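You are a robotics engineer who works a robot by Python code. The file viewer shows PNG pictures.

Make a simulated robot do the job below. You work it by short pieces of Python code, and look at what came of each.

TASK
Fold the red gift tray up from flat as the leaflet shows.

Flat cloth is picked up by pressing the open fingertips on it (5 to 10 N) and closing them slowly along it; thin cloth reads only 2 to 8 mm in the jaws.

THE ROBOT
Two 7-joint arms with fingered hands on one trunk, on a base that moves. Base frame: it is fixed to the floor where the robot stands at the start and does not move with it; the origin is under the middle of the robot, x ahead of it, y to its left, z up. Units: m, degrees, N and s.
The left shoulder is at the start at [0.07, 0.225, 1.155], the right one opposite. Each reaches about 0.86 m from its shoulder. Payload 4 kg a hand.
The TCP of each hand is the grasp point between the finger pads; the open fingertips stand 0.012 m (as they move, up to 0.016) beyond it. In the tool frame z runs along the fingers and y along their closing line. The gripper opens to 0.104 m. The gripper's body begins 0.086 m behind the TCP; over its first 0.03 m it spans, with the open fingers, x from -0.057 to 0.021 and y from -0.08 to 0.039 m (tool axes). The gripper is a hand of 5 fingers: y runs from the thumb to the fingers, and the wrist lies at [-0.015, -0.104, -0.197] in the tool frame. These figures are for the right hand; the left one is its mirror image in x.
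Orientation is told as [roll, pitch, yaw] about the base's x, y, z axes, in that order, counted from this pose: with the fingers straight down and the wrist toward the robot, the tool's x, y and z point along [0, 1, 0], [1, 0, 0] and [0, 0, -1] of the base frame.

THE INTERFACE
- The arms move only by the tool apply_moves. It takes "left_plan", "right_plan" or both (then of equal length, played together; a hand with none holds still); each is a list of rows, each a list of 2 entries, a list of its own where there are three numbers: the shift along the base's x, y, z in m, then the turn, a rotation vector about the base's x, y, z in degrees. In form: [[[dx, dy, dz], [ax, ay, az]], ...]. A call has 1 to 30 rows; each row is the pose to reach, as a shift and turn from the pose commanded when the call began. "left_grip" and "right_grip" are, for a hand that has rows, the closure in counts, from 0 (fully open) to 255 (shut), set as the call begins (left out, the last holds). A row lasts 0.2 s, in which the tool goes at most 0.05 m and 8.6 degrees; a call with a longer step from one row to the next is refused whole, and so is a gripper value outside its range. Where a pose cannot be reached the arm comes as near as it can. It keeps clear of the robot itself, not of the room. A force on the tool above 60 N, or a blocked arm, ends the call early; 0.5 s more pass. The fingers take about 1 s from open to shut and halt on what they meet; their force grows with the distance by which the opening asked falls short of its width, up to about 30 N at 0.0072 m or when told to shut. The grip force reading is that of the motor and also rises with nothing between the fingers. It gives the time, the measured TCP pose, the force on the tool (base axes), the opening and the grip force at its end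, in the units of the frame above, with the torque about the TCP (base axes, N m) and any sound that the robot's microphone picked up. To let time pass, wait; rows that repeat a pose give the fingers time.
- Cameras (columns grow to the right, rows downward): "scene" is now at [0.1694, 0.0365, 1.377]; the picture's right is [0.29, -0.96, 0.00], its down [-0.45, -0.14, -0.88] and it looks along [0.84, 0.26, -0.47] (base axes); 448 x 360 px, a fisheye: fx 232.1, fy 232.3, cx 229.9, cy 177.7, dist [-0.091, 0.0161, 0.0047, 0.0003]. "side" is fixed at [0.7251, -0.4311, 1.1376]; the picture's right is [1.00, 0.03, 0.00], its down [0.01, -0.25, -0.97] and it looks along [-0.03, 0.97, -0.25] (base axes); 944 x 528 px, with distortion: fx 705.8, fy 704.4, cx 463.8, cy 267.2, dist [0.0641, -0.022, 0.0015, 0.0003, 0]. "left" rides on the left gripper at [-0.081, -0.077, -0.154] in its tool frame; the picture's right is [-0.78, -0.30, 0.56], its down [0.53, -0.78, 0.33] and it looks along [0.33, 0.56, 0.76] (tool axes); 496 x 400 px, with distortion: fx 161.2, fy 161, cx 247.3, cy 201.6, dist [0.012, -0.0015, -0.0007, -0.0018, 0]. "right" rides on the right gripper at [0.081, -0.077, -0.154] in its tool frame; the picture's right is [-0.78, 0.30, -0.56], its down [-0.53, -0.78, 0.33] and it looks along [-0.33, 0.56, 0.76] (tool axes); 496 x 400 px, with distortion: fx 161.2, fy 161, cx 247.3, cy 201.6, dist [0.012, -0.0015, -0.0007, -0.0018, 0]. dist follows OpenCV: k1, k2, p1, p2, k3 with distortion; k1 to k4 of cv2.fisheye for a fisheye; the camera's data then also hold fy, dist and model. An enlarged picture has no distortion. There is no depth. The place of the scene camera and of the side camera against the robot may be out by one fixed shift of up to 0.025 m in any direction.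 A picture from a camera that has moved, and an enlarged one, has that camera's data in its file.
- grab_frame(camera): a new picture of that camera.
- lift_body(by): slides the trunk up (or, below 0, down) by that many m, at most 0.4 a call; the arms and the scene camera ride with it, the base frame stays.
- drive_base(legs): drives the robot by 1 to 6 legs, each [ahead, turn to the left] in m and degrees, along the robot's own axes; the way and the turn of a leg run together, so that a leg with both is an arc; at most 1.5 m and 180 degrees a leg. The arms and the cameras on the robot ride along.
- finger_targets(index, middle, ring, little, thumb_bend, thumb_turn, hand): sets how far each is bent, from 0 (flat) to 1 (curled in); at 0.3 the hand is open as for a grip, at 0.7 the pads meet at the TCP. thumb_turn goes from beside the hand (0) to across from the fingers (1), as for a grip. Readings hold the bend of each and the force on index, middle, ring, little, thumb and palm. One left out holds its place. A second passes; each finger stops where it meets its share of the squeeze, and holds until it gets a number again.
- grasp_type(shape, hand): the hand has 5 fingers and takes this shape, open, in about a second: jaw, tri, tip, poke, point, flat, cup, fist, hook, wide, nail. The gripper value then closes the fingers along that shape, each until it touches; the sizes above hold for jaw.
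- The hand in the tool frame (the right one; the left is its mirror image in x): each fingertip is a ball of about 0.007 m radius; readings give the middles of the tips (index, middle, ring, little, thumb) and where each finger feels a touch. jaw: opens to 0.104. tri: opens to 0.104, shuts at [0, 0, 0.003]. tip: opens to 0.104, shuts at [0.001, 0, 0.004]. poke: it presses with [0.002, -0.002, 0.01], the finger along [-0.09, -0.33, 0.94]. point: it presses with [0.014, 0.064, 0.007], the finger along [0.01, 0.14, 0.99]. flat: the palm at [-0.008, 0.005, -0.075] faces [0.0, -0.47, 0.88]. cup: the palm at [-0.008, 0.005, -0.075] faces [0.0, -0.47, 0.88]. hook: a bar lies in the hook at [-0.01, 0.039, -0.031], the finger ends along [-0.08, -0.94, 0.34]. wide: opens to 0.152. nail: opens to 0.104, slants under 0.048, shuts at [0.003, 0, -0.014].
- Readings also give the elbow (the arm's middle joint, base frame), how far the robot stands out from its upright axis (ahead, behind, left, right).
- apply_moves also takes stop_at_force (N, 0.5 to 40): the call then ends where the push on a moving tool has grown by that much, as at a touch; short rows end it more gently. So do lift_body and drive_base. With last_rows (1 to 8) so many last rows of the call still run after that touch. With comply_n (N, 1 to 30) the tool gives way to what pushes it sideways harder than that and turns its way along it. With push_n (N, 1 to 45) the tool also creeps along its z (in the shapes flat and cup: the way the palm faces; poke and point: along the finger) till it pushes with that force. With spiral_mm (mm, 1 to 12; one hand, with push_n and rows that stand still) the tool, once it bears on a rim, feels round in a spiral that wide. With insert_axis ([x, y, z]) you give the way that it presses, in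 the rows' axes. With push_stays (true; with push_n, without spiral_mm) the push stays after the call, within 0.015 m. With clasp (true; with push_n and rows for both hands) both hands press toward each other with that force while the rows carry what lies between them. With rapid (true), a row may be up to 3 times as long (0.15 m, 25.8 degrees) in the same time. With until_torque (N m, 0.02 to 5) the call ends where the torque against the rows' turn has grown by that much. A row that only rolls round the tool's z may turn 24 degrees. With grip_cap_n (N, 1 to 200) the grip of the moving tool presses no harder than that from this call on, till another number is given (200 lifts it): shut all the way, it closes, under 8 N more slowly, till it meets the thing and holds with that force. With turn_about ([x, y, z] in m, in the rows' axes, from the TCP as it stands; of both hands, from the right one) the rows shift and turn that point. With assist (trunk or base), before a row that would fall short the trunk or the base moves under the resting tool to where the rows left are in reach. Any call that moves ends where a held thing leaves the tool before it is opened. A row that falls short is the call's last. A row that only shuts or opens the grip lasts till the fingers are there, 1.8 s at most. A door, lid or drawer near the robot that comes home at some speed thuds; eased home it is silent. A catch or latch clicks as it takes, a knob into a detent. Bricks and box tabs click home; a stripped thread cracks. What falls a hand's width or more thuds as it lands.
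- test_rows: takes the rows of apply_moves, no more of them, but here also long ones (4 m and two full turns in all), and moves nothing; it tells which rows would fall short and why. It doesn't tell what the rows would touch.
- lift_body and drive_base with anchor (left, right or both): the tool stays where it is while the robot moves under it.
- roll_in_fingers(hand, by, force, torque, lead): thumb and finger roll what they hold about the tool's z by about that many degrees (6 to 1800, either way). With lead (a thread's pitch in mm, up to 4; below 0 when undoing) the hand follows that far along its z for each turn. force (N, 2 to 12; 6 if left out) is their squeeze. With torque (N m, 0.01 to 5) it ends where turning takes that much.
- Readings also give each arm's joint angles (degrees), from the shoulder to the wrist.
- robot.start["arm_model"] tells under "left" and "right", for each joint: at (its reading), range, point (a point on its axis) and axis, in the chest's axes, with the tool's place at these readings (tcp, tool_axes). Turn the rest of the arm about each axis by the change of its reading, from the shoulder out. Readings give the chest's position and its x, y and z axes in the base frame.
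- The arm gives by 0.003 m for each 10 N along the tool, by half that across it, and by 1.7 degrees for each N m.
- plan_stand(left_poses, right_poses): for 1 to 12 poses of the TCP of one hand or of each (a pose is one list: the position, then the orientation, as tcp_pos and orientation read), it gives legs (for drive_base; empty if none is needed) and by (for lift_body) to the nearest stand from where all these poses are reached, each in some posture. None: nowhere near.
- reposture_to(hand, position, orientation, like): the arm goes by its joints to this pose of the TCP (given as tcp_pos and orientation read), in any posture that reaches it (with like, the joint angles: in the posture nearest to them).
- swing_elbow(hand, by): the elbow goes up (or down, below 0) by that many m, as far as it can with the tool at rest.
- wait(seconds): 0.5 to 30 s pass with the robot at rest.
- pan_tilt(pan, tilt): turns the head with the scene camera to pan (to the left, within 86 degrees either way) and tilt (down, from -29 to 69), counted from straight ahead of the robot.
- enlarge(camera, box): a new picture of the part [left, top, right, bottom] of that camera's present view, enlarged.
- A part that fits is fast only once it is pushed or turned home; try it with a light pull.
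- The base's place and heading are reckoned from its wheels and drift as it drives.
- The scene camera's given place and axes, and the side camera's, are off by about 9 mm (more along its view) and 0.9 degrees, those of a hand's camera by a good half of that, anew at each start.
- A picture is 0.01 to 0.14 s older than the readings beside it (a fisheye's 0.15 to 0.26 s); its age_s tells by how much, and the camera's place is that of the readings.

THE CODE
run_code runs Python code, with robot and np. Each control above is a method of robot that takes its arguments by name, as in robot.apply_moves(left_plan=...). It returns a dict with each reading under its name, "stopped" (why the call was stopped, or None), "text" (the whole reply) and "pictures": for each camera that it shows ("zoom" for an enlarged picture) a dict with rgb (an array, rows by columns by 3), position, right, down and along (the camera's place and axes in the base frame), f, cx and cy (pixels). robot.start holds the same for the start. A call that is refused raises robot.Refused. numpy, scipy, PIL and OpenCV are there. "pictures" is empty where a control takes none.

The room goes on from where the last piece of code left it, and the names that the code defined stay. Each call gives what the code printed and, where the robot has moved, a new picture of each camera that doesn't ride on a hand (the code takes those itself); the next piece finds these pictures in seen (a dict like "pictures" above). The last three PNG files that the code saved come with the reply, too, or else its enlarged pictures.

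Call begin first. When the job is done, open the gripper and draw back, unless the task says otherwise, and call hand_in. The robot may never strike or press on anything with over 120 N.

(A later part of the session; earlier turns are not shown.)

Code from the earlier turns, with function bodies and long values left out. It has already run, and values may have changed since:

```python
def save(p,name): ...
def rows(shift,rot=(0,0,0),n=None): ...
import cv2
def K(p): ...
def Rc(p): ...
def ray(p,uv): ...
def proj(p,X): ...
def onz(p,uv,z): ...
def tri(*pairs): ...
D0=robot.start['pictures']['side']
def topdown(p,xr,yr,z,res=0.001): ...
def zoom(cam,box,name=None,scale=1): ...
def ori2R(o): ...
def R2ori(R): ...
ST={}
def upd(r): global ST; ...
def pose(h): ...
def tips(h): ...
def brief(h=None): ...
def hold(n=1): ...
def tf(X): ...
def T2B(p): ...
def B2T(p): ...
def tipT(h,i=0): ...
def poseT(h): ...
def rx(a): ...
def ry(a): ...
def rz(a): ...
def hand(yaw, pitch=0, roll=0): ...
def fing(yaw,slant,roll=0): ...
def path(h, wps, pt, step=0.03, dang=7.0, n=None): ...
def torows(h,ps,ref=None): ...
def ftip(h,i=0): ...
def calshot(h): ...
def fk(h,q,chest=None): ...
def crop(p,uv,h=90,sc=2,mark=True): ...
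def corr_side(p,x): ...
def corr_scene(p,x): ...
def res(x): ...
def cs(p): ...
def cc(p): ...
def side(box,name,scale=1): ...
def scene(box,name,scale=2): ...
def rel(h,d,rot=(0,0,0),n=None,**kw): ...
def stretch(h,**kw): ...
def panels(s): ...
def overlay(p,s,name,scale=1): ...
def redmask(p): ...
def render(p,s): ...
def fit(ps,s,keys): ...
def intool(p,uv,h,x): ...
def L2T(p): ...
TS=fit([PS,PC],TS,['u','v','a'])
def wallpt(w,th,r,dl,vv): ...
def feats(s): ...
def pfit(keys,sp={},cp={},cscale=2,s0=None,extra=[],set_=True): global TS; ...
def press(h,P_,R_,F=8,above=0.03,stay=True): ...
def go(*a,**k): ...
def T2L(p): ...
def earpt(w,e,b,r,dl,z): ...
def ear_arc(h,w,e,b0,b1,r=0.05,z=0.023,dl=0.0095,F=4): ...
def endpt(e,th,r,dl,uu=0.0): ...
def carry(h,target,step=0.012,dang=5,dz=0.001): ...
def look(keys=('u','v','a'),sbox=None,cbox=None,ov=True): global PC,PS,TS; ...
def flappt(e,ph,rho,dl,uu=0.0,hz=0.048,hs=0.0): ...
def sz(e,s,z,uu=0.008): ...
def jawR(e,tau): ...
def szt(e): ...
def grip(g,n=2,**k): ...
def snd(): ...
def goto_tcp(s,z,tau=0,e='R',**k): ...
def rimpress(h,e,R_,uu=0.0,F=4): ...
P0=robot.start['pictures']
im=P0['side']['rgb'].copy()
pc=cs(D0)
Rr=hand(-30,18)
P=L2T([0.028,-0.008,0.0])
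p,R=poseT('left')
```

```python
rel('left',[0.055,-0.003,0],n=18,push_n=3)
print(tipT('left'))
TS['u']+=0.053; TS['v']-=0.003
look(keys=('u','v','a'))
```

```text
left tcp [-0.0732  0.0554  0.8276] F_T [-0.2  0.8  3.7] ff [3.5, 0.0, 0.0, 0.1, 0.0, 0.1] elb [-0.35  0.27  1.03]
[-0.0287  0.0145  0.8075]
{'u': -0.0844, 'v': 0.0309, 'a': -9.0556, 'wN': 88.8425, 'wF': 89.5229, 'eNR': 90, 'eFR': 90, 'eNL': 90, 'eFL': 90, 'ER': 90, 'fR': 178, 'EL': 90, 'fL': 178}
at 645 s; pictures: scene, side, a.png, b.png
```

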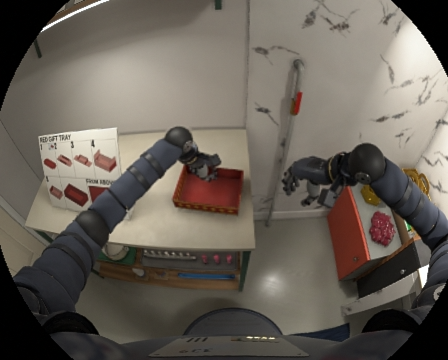

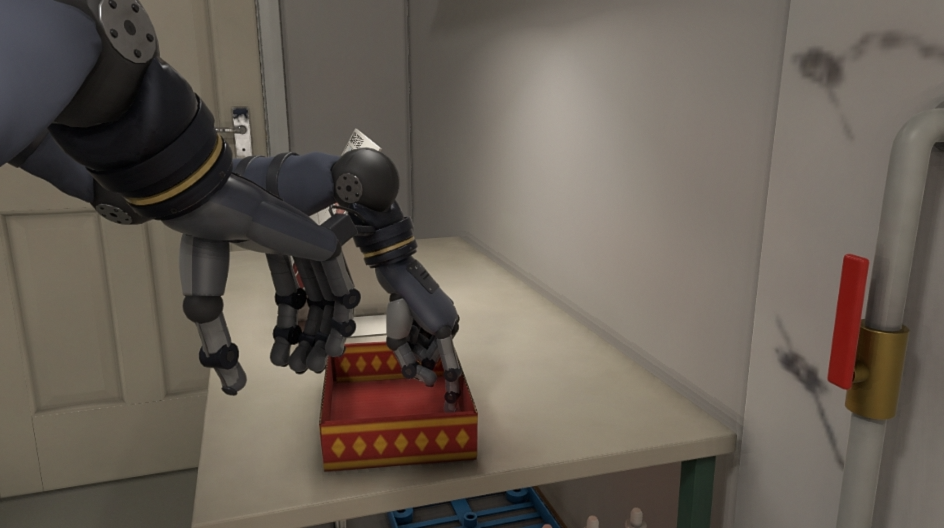

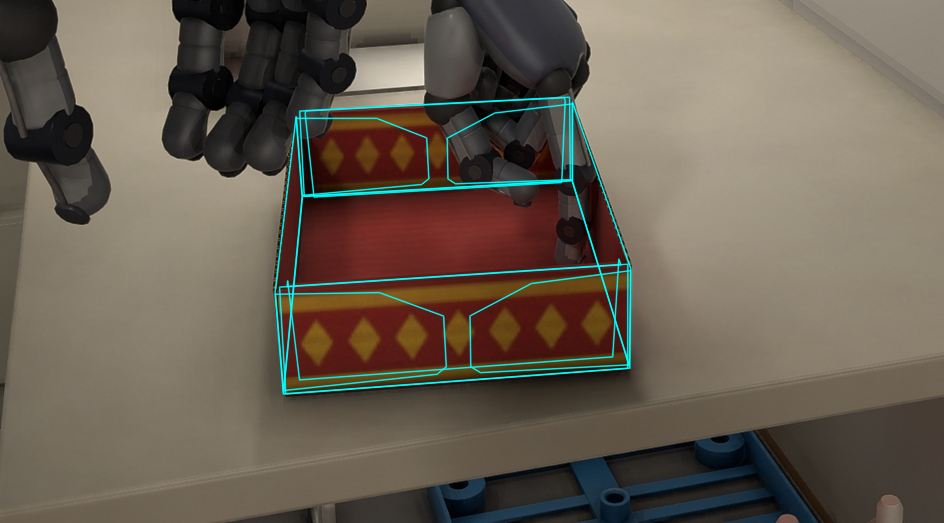

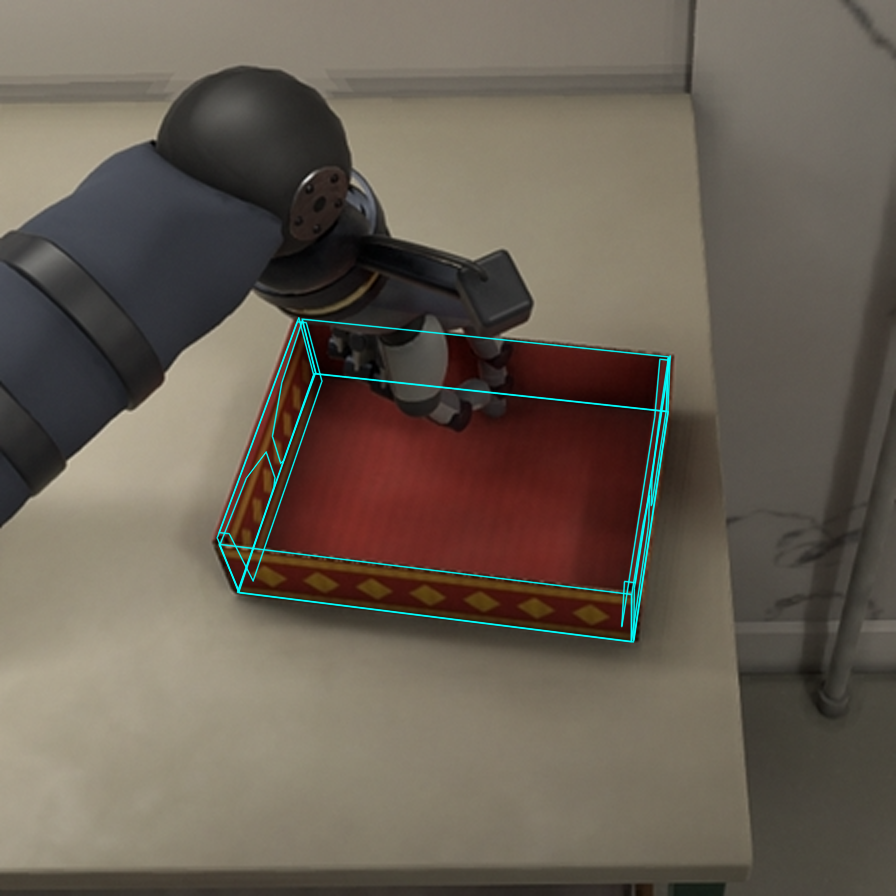

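```python
t=tipT('left')
go('left',[(t+[-0.004,0,0.012],Rr)],step=0.004,quiet=True)
P=L2T([0.005,-0.008,0])
go('left',[([P[0],P[1],0.822],Rr)],step=0.012)
press('left',P,Rr,F=3,above=0.012,stay=False)
rel('left',[0.06,-0.004,0],n=24,push_n=3)
print(tipT('left'))
TS['u']+=0.042; TS['v']-=0.002
look(keys=('u','v','a'))
print(T2L(tipT('left')))
```

```text
left pt [-0.0824  0.0236  0.8235] F_T [-0.  -1.   0.3] ff [0.0, 0.0, 0.0, 0.1, 0.0, 0.0] elb [-0.38  0.31  1.02] q [42, 23, -50, 89, 40, -82, 15]
STOPPED stopped in row 8 (left hand): the force on the tool changed by as much as was asked; the commanded pose now lies on the row's line, as far along as the tool got
left tcp [-0.1233  0.0635  0.828 ] F_T [ 1.6 -0.8  3.3] ff [3.5, 0.1, 0.0, 0.0, 0.0, 0.1] elb [-0.38  0.3   1.01]
[-0.0802  0.0224  0.8086] ['left_touch: [[-0.0111, 0.0687, 0.0056], -, -, -, -]'] [-0.0138, 0.0611, 0.0008]
left tcp [-0.066   0.0594  0.827 ] F_T [-0.3 -0.2  3.7] ff [3.5, 0.1, 0.0, 0.1, 0.1, 0.1] elb [-0.35  0.27  1.03]
  > heard: click, click
[-0.0213  0.0165  0.8087]
{'u': -0.0437, 'v': 0.029, 'a': -9.7097, 'wN': 88.8425, 'wF': 89.5229, 'eNR': 90, 'eFR': 90, 'eNL': 90, 'eFL': 90, 'ER': 90, 'fR': 178, 'EL': 90, 'fL': 178}
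[ 0.0242 -0.0086  0.0072]
at 658 s; pictures: scene, side, a.png, b.png
```

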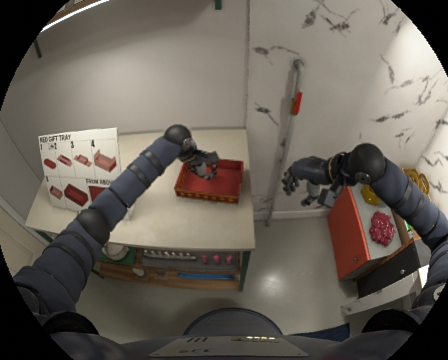

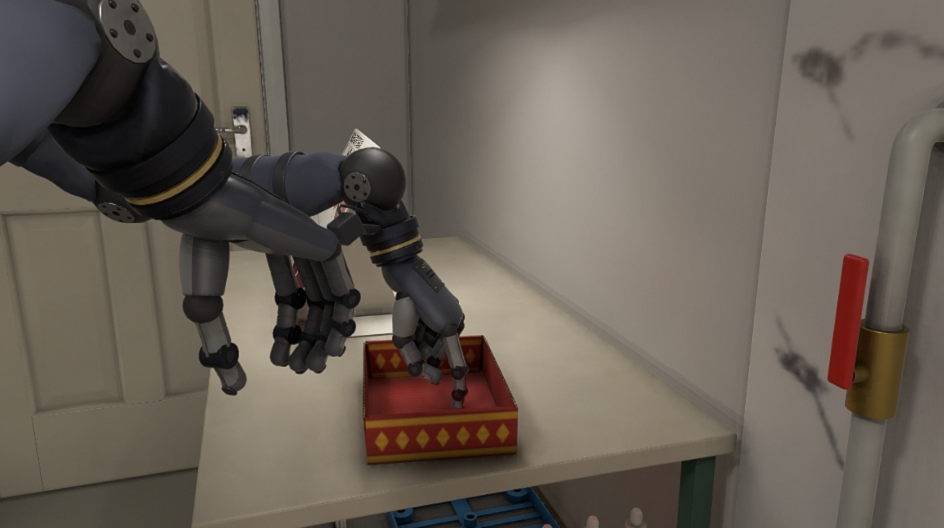

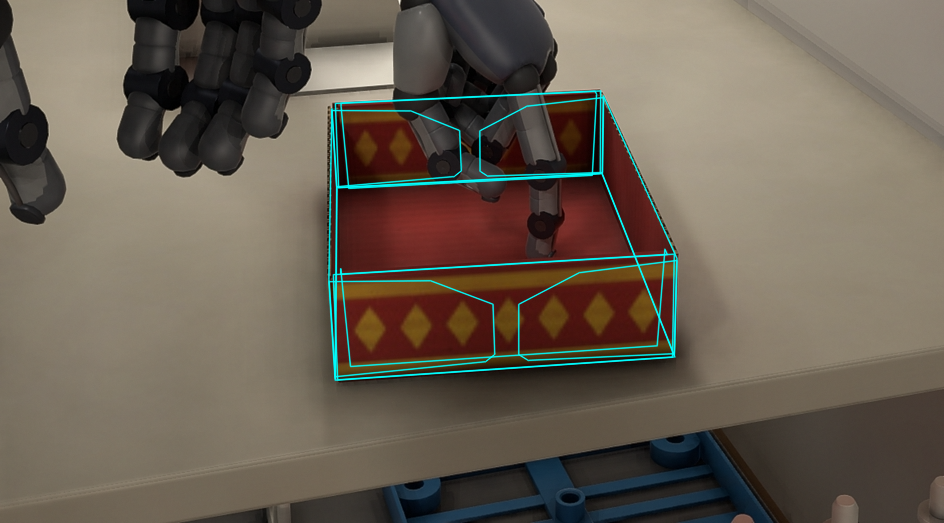

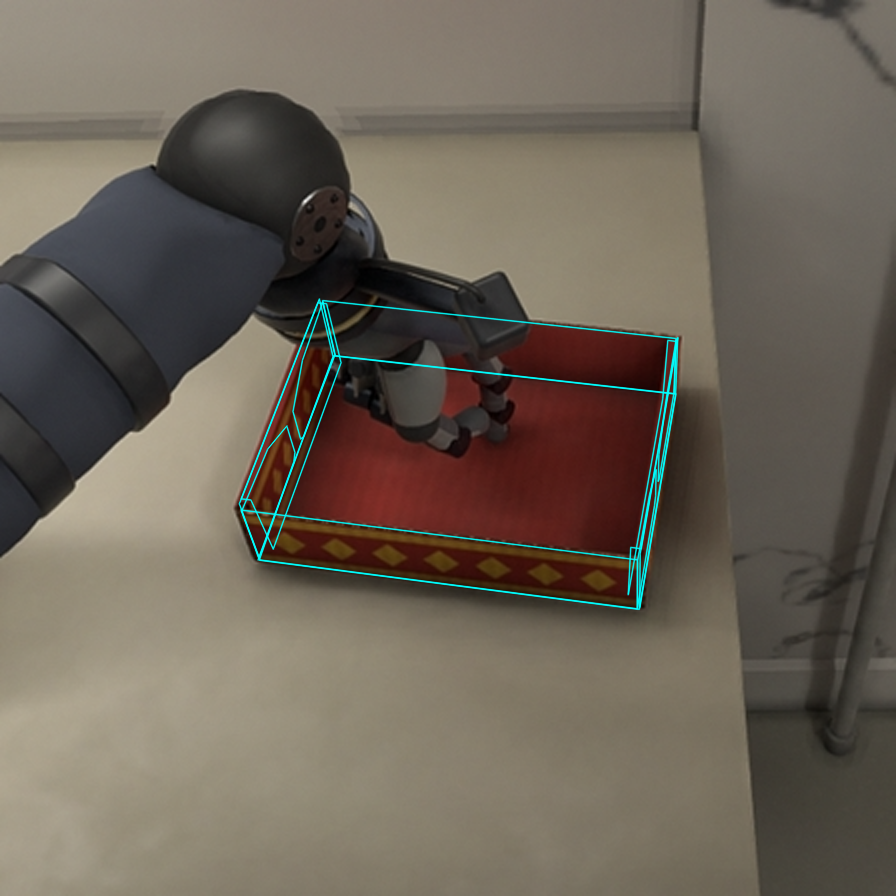

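```python
t=tipT('left')
go('left',[(t+[0,0,0.012],Rr)],step=0.002)
upd(robot.wait(seconds=1.5)); snd()
go('left',[(t+[0,0,0.09],Rr),([-0.09,0.13,0.96],hand(-40,10))]); snd()
look(keys=('u','v','a'),ov=False)
pl=robot.grab_frame(camera='left')['pictures']['left']
uv=proj(pl,T2B(L2T([0,-0.0965,0.025])))[0]; print(uv)
z=zoom('left',[uv[0]-45,uv[1]-30,uv[0]+45,uv[1]+30],'c.png',2)
uv=proj(cs(D0),T2B(L2T([0,0.0965,0.025])))[0]
z=side([uv[0]-80,uv[1]-45,uv[0]+80,uv[1]+45],'a.png')
```

```text
left pt [-0.0189  0.0177  0.8181] F_T [0.2 0.3 0.6] ff [0.0, 0.0, 0.0, 0.0, 0.1, 0.0] elb [-0.34  0.27  1.04] q [48, 16, -50, 70, 41, -78, 7]
left pt [-0.09    0.1297  0.9635] F_T [-0.3 -0.2  0.3] ff [0.0, 0.1, 0.1, 0.0, 0.0, 0.0] elb [-0.41  0.4   1.06] q [44, 41, -34, 103, 60, -88, -1]
{'u': -0.0436, 'v': 0.0291, 'a': -9.5401, 'wN': 88.8425, 'wF': 89.5229, 'eNR': 90, 'eFR': 90, 'eNL': 90, 'eFL': 90, 'ER': 90, 'fR': 178, 'EL': 90, 'fL': 178}
[294.5252 116.4758]
at 663 s; pictures: scene, side, b.png, c.png, a.png
```

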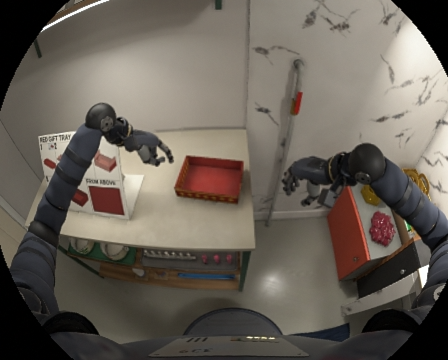

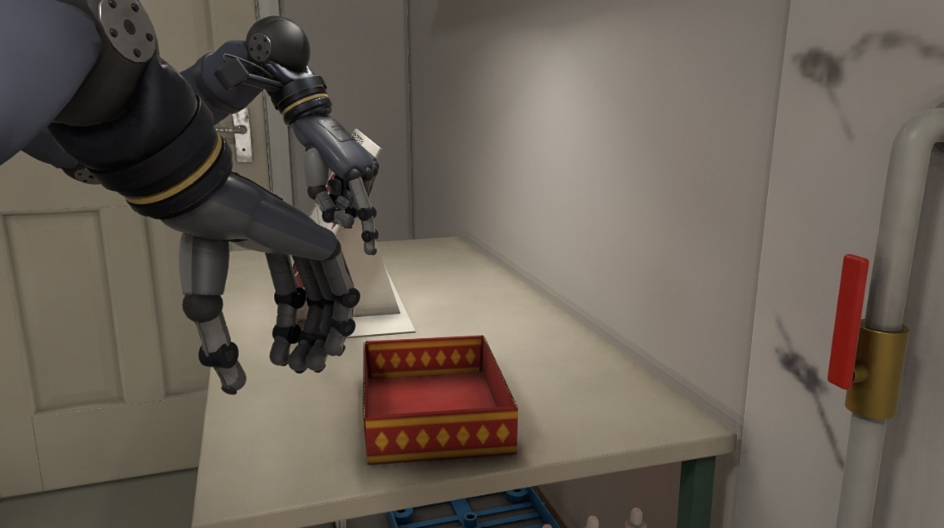

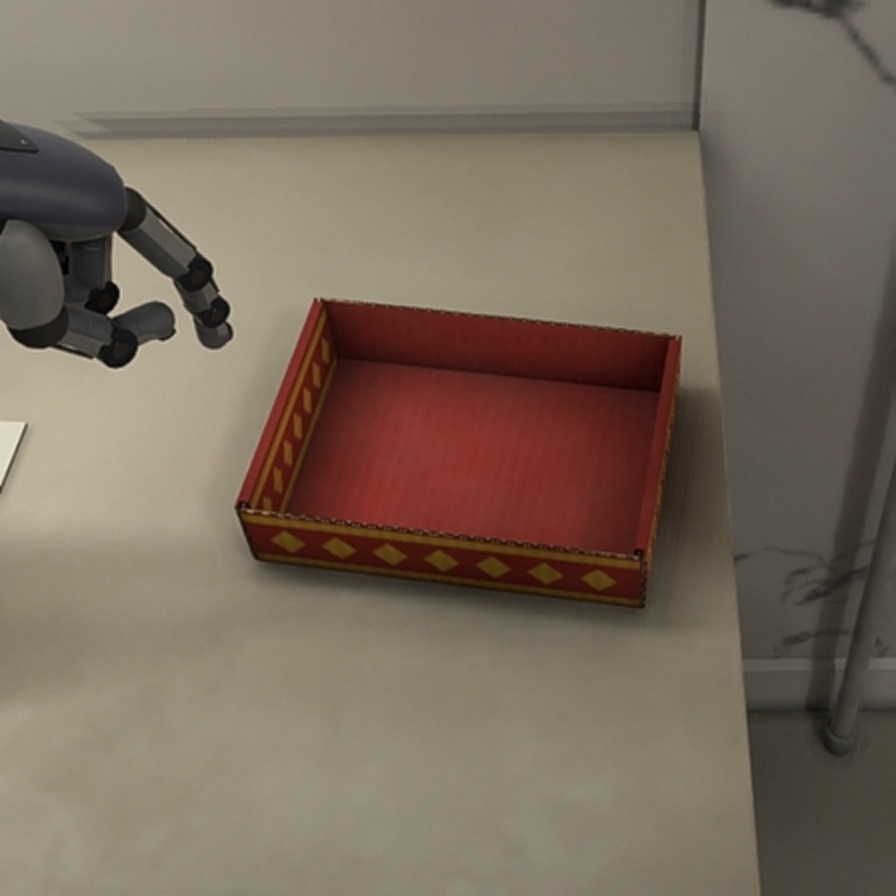

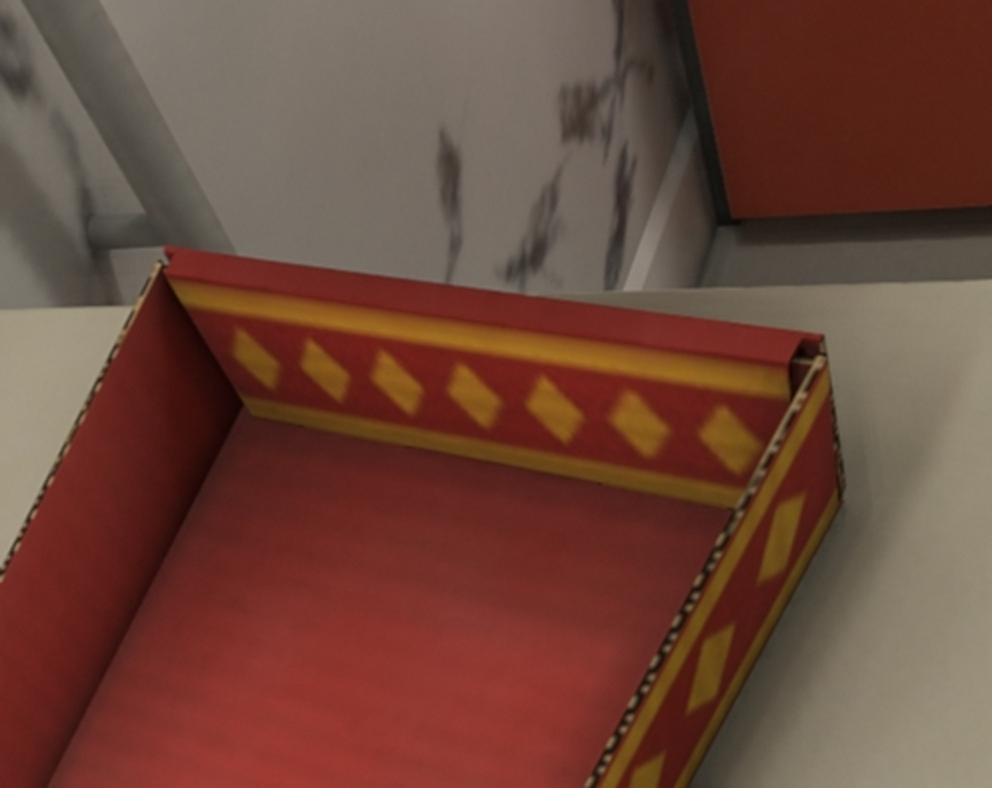

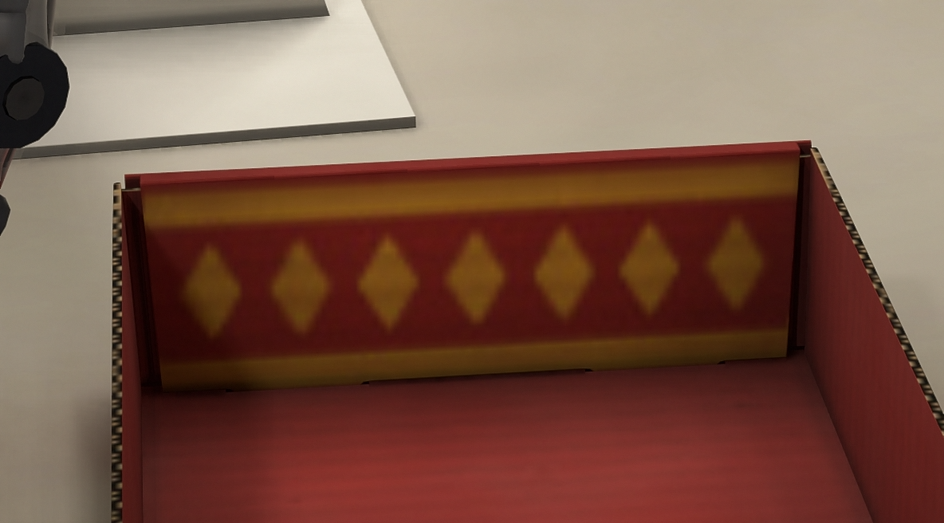

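```python
def camT(h):
    p=robot.grab_frame(camera=h)['pictures'][h]; return p,B2T(np.array(p['position']))
pl,c=camT('left'); print(c,T2L(c))
# hand pitched so that the camera comes lower, fingers held over the far side of the tray
for Rq,tp in ((hand(-30,0),[0.08,0.0,0.885]),(hand(-20,-10),[0.10,0.03,0.89]),(hand(-30,-20),[0.12,0.0,0.90])):
    tip=np.array(ftip('left')); camp=np.array(tp)+Rq@(np.array([-0.081,-0.077,-0.154])-tip)
    print(np.round(T2L(camp),3)); go('left',[(tp,Rq)],test=True)
```

```text
[-0.2187  0.1482  1.1398] [-0.1924  0.0884  0.3383]
[-0.027 -0.022  0.238]
TEST every row is in reach
[-0.031 -0.011  0.216]
TEST every row is in reach
[-0.029 -0.     0.196]
TEST every row is in reach
at 663 s; pictures: scene, side
```

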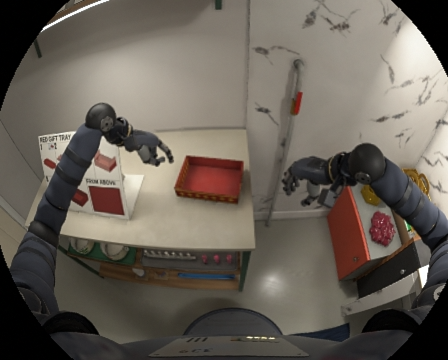

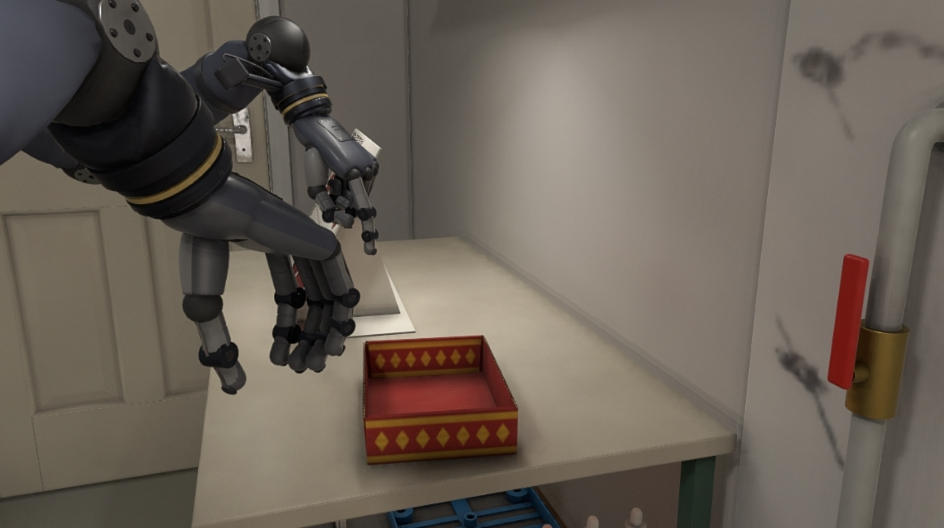

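```python
go('left',[([0.0,0.06,0.95],hand(-30,-5)),([0.115,0.025,0.905],hand(-30,-20))])
upd(robot.wait(seconds=0.6)); snd()
pl,c=camT('left'); print(T2L(c))
save(cv2.resize(pl['rgb'],None,fx=2,fy=2,interpolation=cv2.INTER_CUBIC),'a.png')
uv=proj(pl,T2B(L2T([0,-0.093,0.012])))[0]; print(uv)
z=zoom('left',[uv[0]-60,uv[1]-45,uv[0]+60,uv[1]+45],'b.png',2)
uv=proj(pl,T2B(L2T([0.035,-0.09,0.0])))[0]; print(uv)
z=zoom('left',[uv[0]-40,uv[1]-32,uv[0]+40,uv[1]+32],'c.png',2)
```

```text
left pt [0.1146 0.0249 0.903 ] F_T [-0.3 -0.3  0.6] ff [0.0, 0.0, 0.0, 0.1, 0.0, 0.1] elb [-0.36  0.27  1.03] q [45, 16, -37, 61, 46, -38, -12]
[-0.0401  0.0223  0.1999]
[477.4909 212.3736]
Traceback (most recent call last):
  File "code106", line 6, in <module>
    z=zoom('left',[uv[0]-60,uv[1]-45,uv[0]+60,uv[1]+45],'b.png',2)
  File "code7", line 3, in zoom
    r=robot.enlarge(camera=cam,box=[int(b) for b in box]); p=r['pictures']['zoom']
Refused: 537 is not a number from 0 to 496
at 666 s; pictures: scene, side, a.png
```

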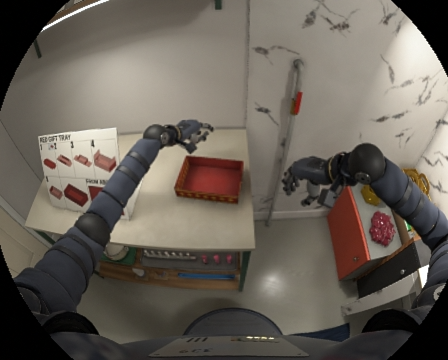

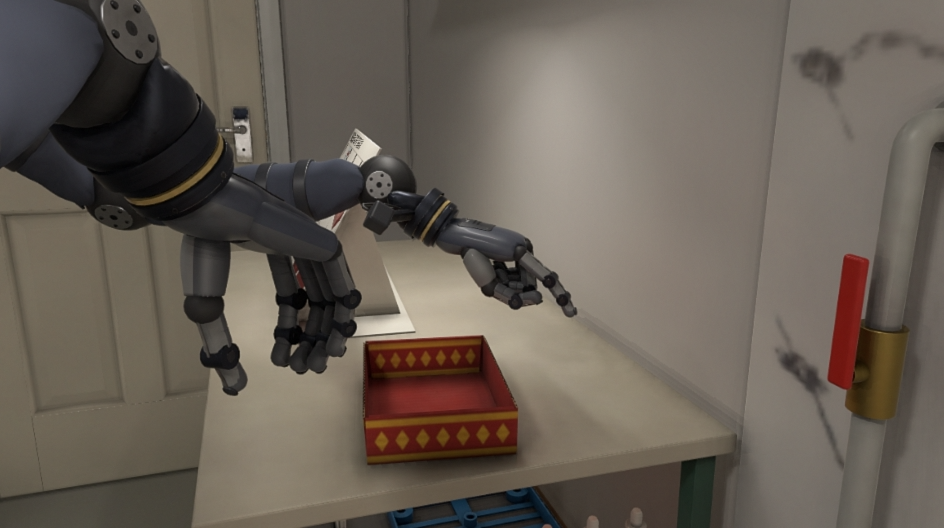

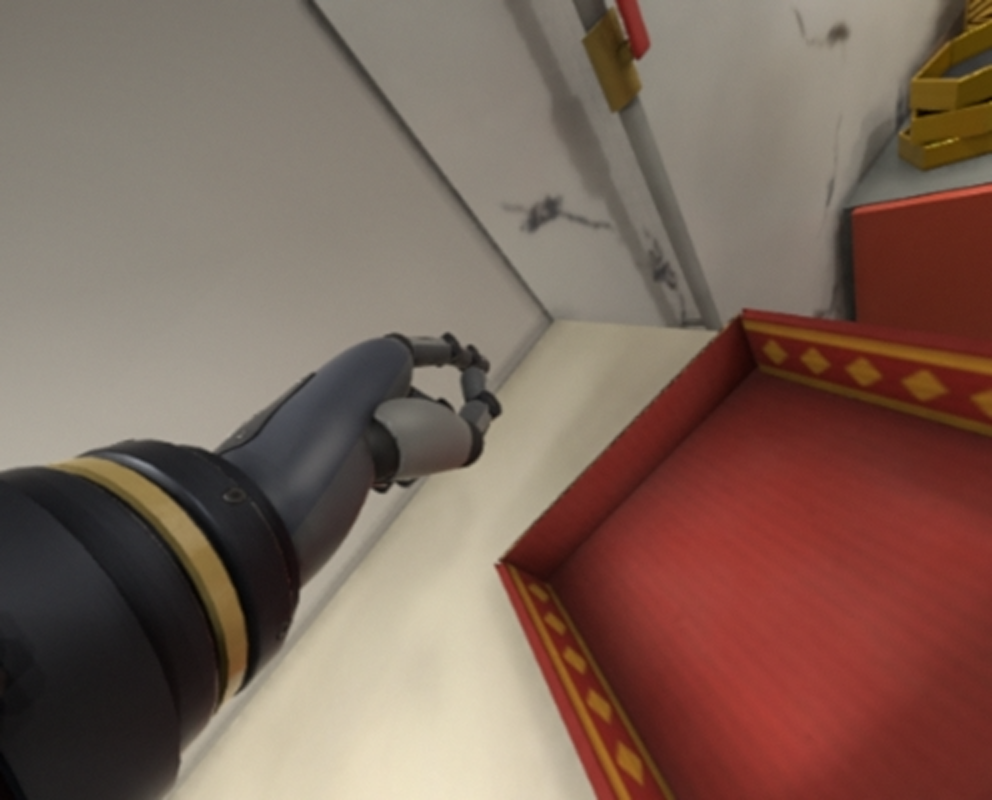

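```python
z=zoom('left',[372,150,496,235],'a.png',2)
z=zoom('left',[390,165,470,225],'b.png',2)
z=zoom('left',[245,275,360,400],'c.png',2)
```

```text
at 666 s; pictures: a.png, b.png, c.png
```

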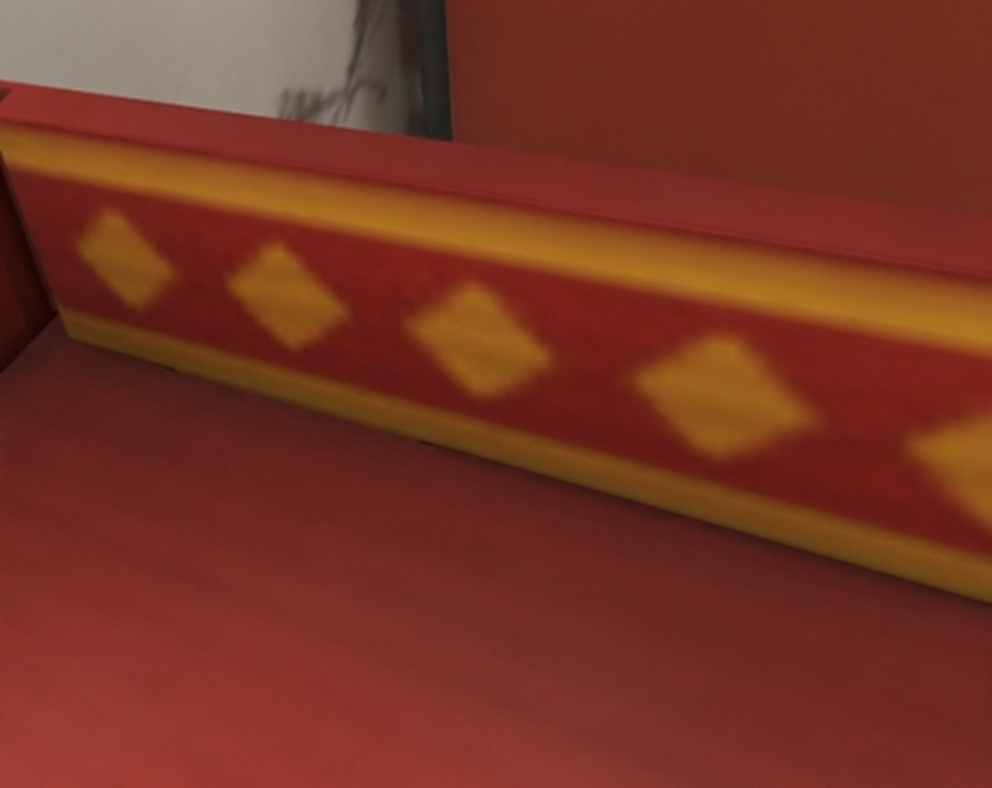

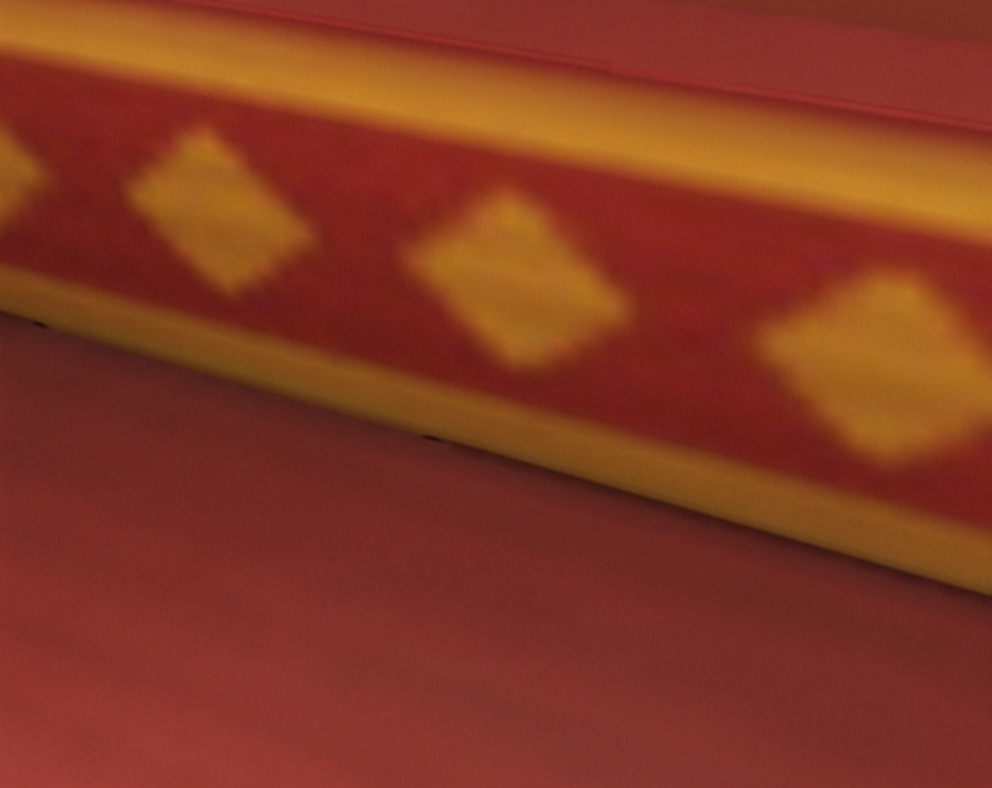

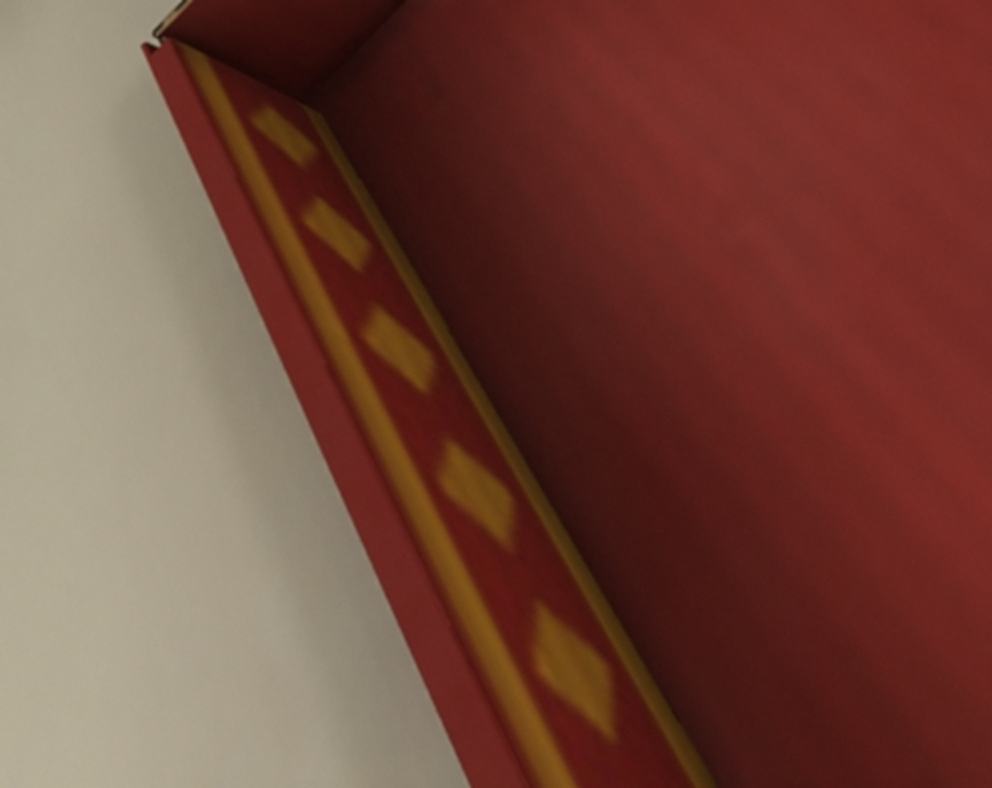

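```python
Rq=hand(-25,-3)
S=L2T([-0.077-0.022,-0.012,0.028]); print(S)
go('left',[([0.0,0.04,0.95],hand(-30,-5)),([S[0],S[1],0.93],Rq),(S,Rq)])
go('left',[(S+[0.052,-0.004,0],Rq)],step=0.003,stop_at_force=3.5); snd()
t=tipT('left')
go('left',[(t+[-0.02,0,0],Rq),(t+[-0.025,0,0.10],Rq)],step=0.012); snd()
TS['u']+=0.036
look(keys=('u','v','a'))
```

```text
[-0.1432  0.0337  0.8295]
left pt [-0.146  0.033  0.83 ] F_T [-0.4  0.7  0.2] ff [0.0, 0.1, 0.0, 0.1, 0.0, 0.0] elb [-0.5   0.36  0.97] q [16, 33, -42, 115, 19, -64, 26]
left pt [-0.0897  0.0288  0.8297] F_T [ 0.1 -0.   0. ] ff [0.2, 0.0, 0.0, 0.0, 0.0, 0.0] elb [-0.46  0.34  0.97] q [23, 29, -42, 104, 23, -63, 21]
left pt [-0.1147  0.0306  0.929 ] F_T [-0.9 -0.5 -0.3] ff [0.0, 0.0, 0.0, 0.1, 0.0, 0.0] elb [-0.44  0.35  1.  ] q [29, 31, -39, 119, 29, -81, 26]
{'u': -0.007, 'v': 0.0251, 'a': -8.4818, 'wN': 88.8425, 'wF': 89.5229, 'eNR': 90, 'eFR': 90, 'eNL': 90, 'eFL': 90, 'ER': 90, 'fR': 178, 'EL': 90, 'fL': 178}
at 676 s; pictures: scene, side, a.png, b.png
```

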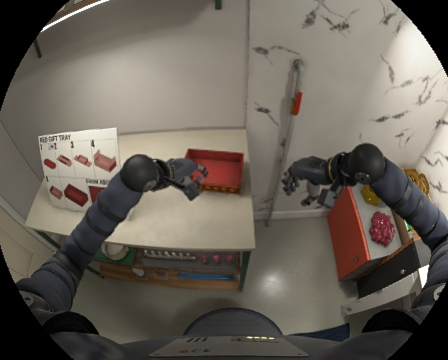

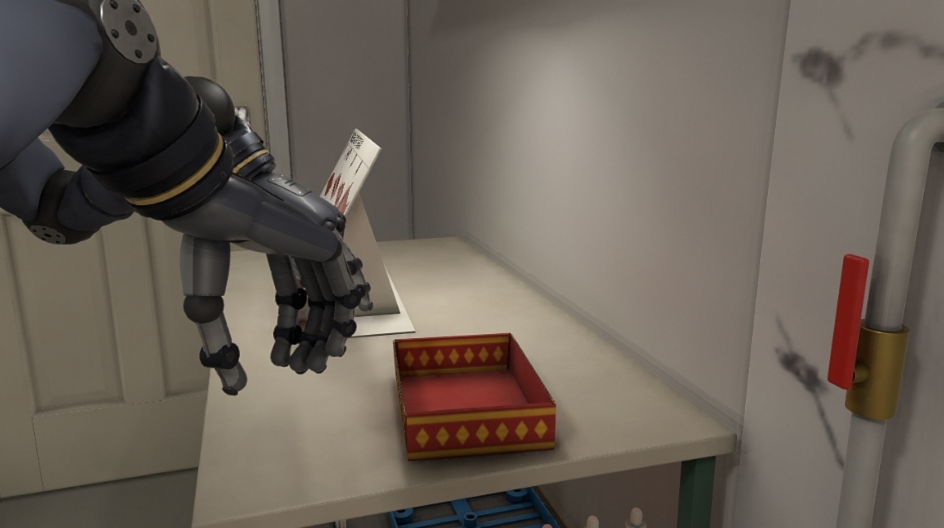

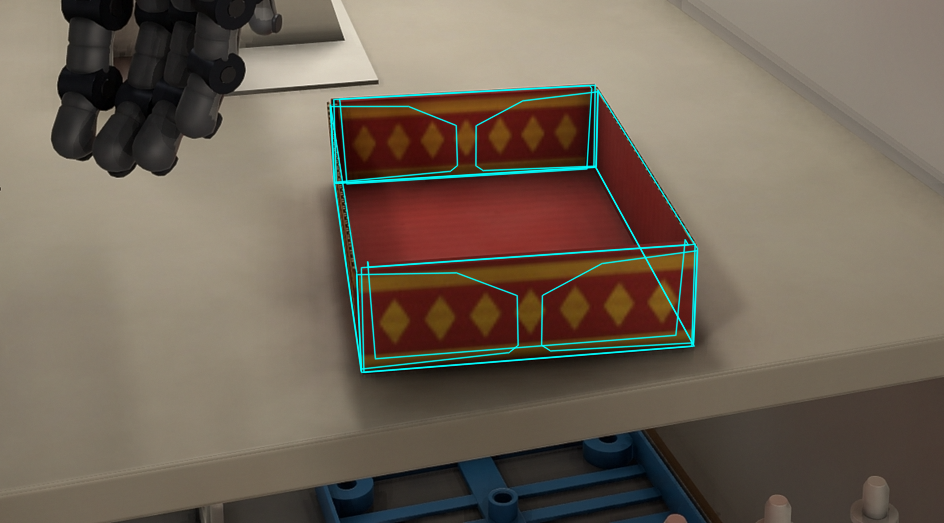

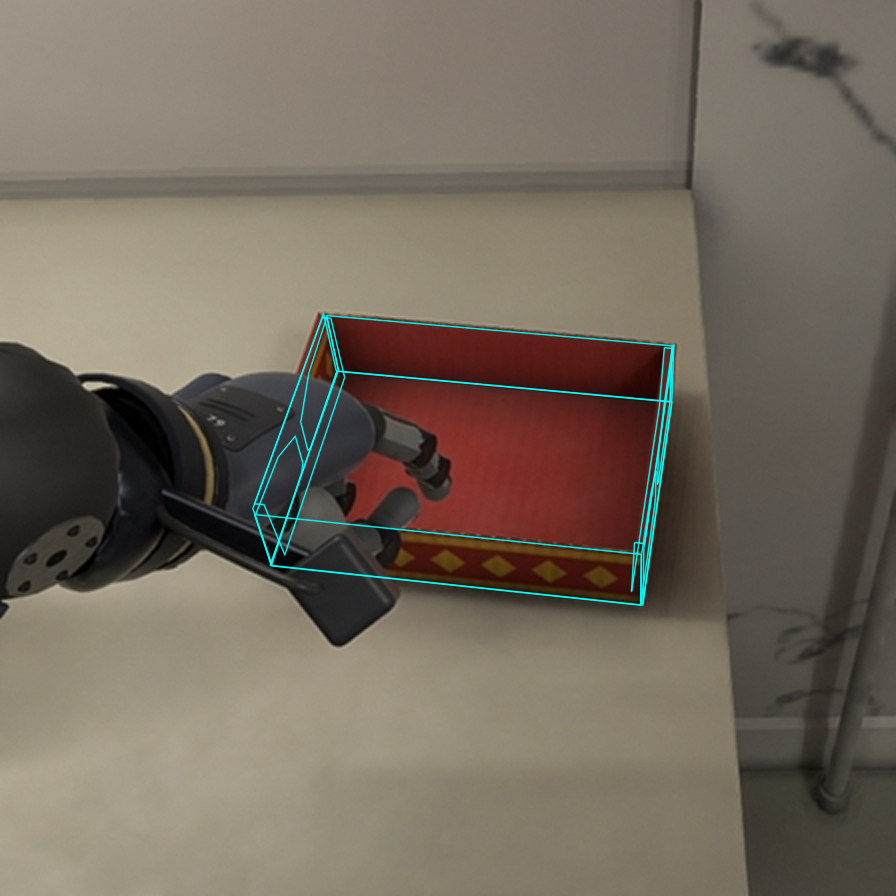

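```python
uv=proj(cs(D0),T2B(L2T([0,0.0965,0.025])))[0]; BX=[uv[0]-80,uv[1]-45,uv[0]+80,uv[1]+45]
z=side(BX,'c.png')
Rq=hand(-25,18)
go('left',[(L2T([0,-0.0965,0.11]),Rq),(L2T([0,-0.0965,0.05]),Rq)],test=True)
go('left',[(L2T([0,-0.0965,0.11]),Rq),(L2T([0,-0.0965,0.068]),Rq)])
upd(robot.wait(seconds=0.5)); print(T2L(tipT('left')))
look(keys=None,ov=False)
```

```text
TEST every row is in reach
left pt [-0.0229 -0.0718  0.8692] F_T [ 0.4 -0.4 -0.2] ff [0.1, 0.1, 0.0, 0.0, 0.0, 0.0] elb [-0.33  0.2   1.05] q [52, 4, -47, 69, 33, -86, 18]
[-0.0016 -0.0978  0.0675]
{'u': -0.007, 'v': 0.0251, 'a': -8.4818, 'wN': 88.8425, 'wF': 89.5229, 'eNR': 90, 'eFR': 90, 'eNL': 90, 'eFL': 90, 'ER': 90, 'fR': 178, 'EL': 90, 'fL': 178}
at 678 s; pictures: scene, side, c.png, a.png, b.png
```

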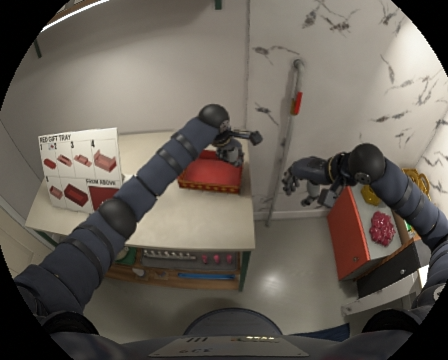

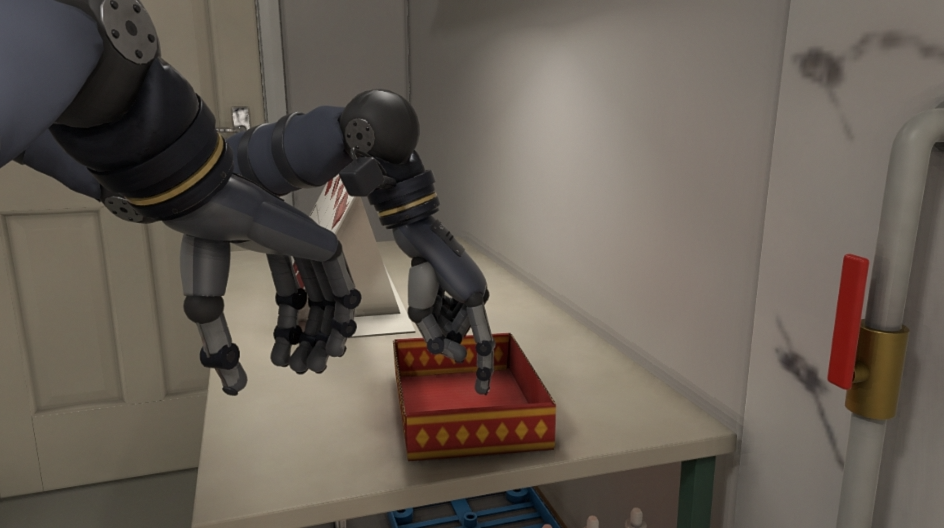

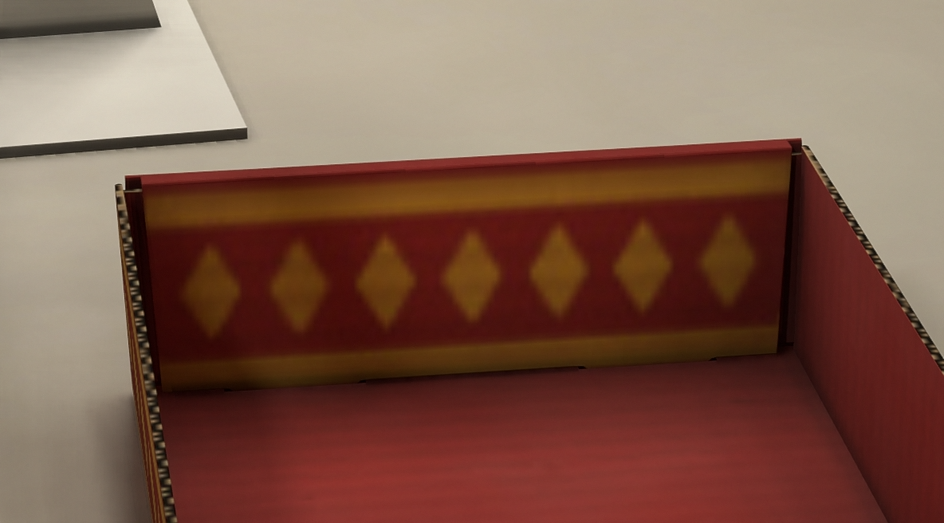

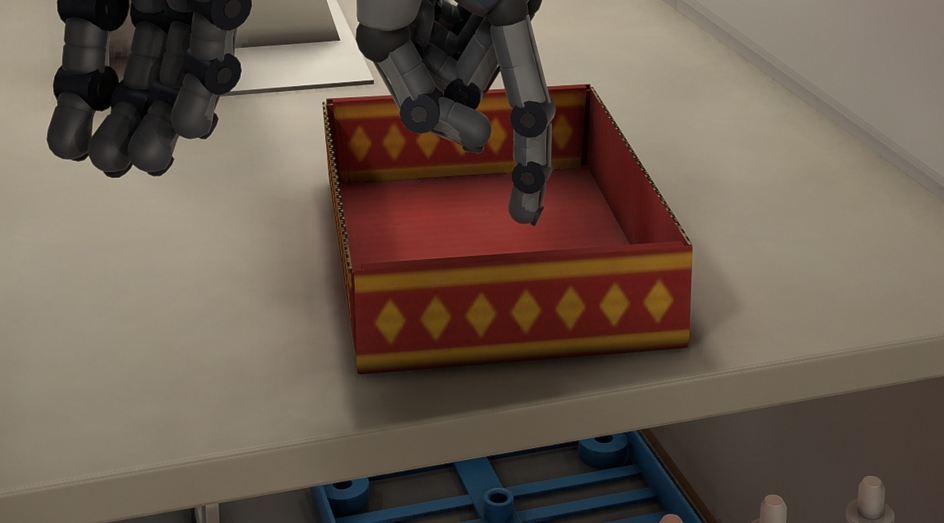

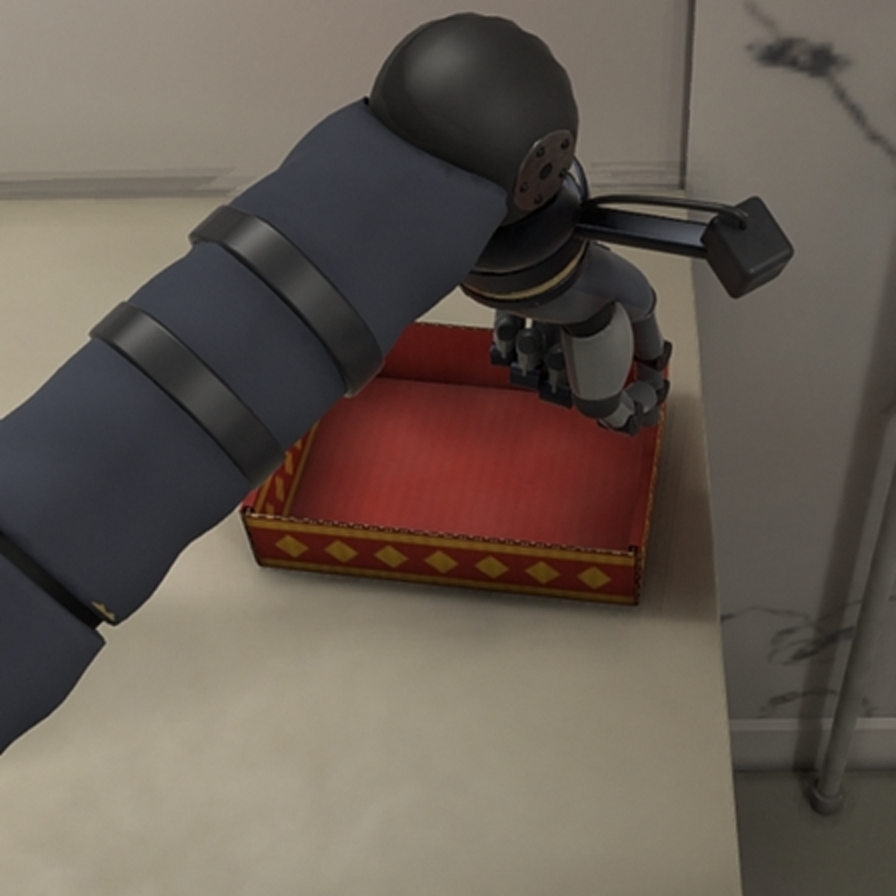

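```python
def rim1(sv,R_,F=4):
    h='left'
    go(h,[(L2T([0,sv*0.0965,0.068]),R_)],quiet=True)
    go(h,[(L2T([0,sv*0.0965,0.05]),R_)],step=0.001,stop_at_force=2,quiet=True,check=False)
    rel(h,[0,0,0],n=6,push_n=F); print('pressed',T2L(tipT(h)))
    t=tipT(h)
    go(h,[(t+[0,0,0.014],R_)],step=0.003,quiet=True)
    upd(robot.wait(seconds=1.0)); snd(); print('released')
    go(h,[(L2T([0,sv*0.0965,0.11]),R_)],quiet=True)
rim1(-1,Rq)
go('left',[(L2T([0,0.0,0.13]),Rq)],quiet=True)
look(keys=('u','v','a'))
```

```text
STOPPED stopped in row 18 (left hand): the force on the tool changed by as much as was asked; the commanded pose now lies on the row's line, as far along as the tool got
left tcp [-0.0689 -0.0327  0.8748] F_T [ 0.7 -0.2  3.5] ff [4.1, 0.0, 0.1, 0.0, 0.0, 0.0] elb [-0.33  0.2   1.04]
pressed [ 0.0015 -0.0959  0.0554]
released
{'u': -0.007, 'v': 0.0254, 'a': -8.8002, 'wN': 88.8425, 'wF': 89.5229, 'eNR': 90, 'eFR': 90, 'eNL': 90, 'eFL': 90, 'ER': 90, 'fR': 178, 'EL': 90, 'fL': 178}
at 689 s; pictures: scene, side, a.png, b.png
```

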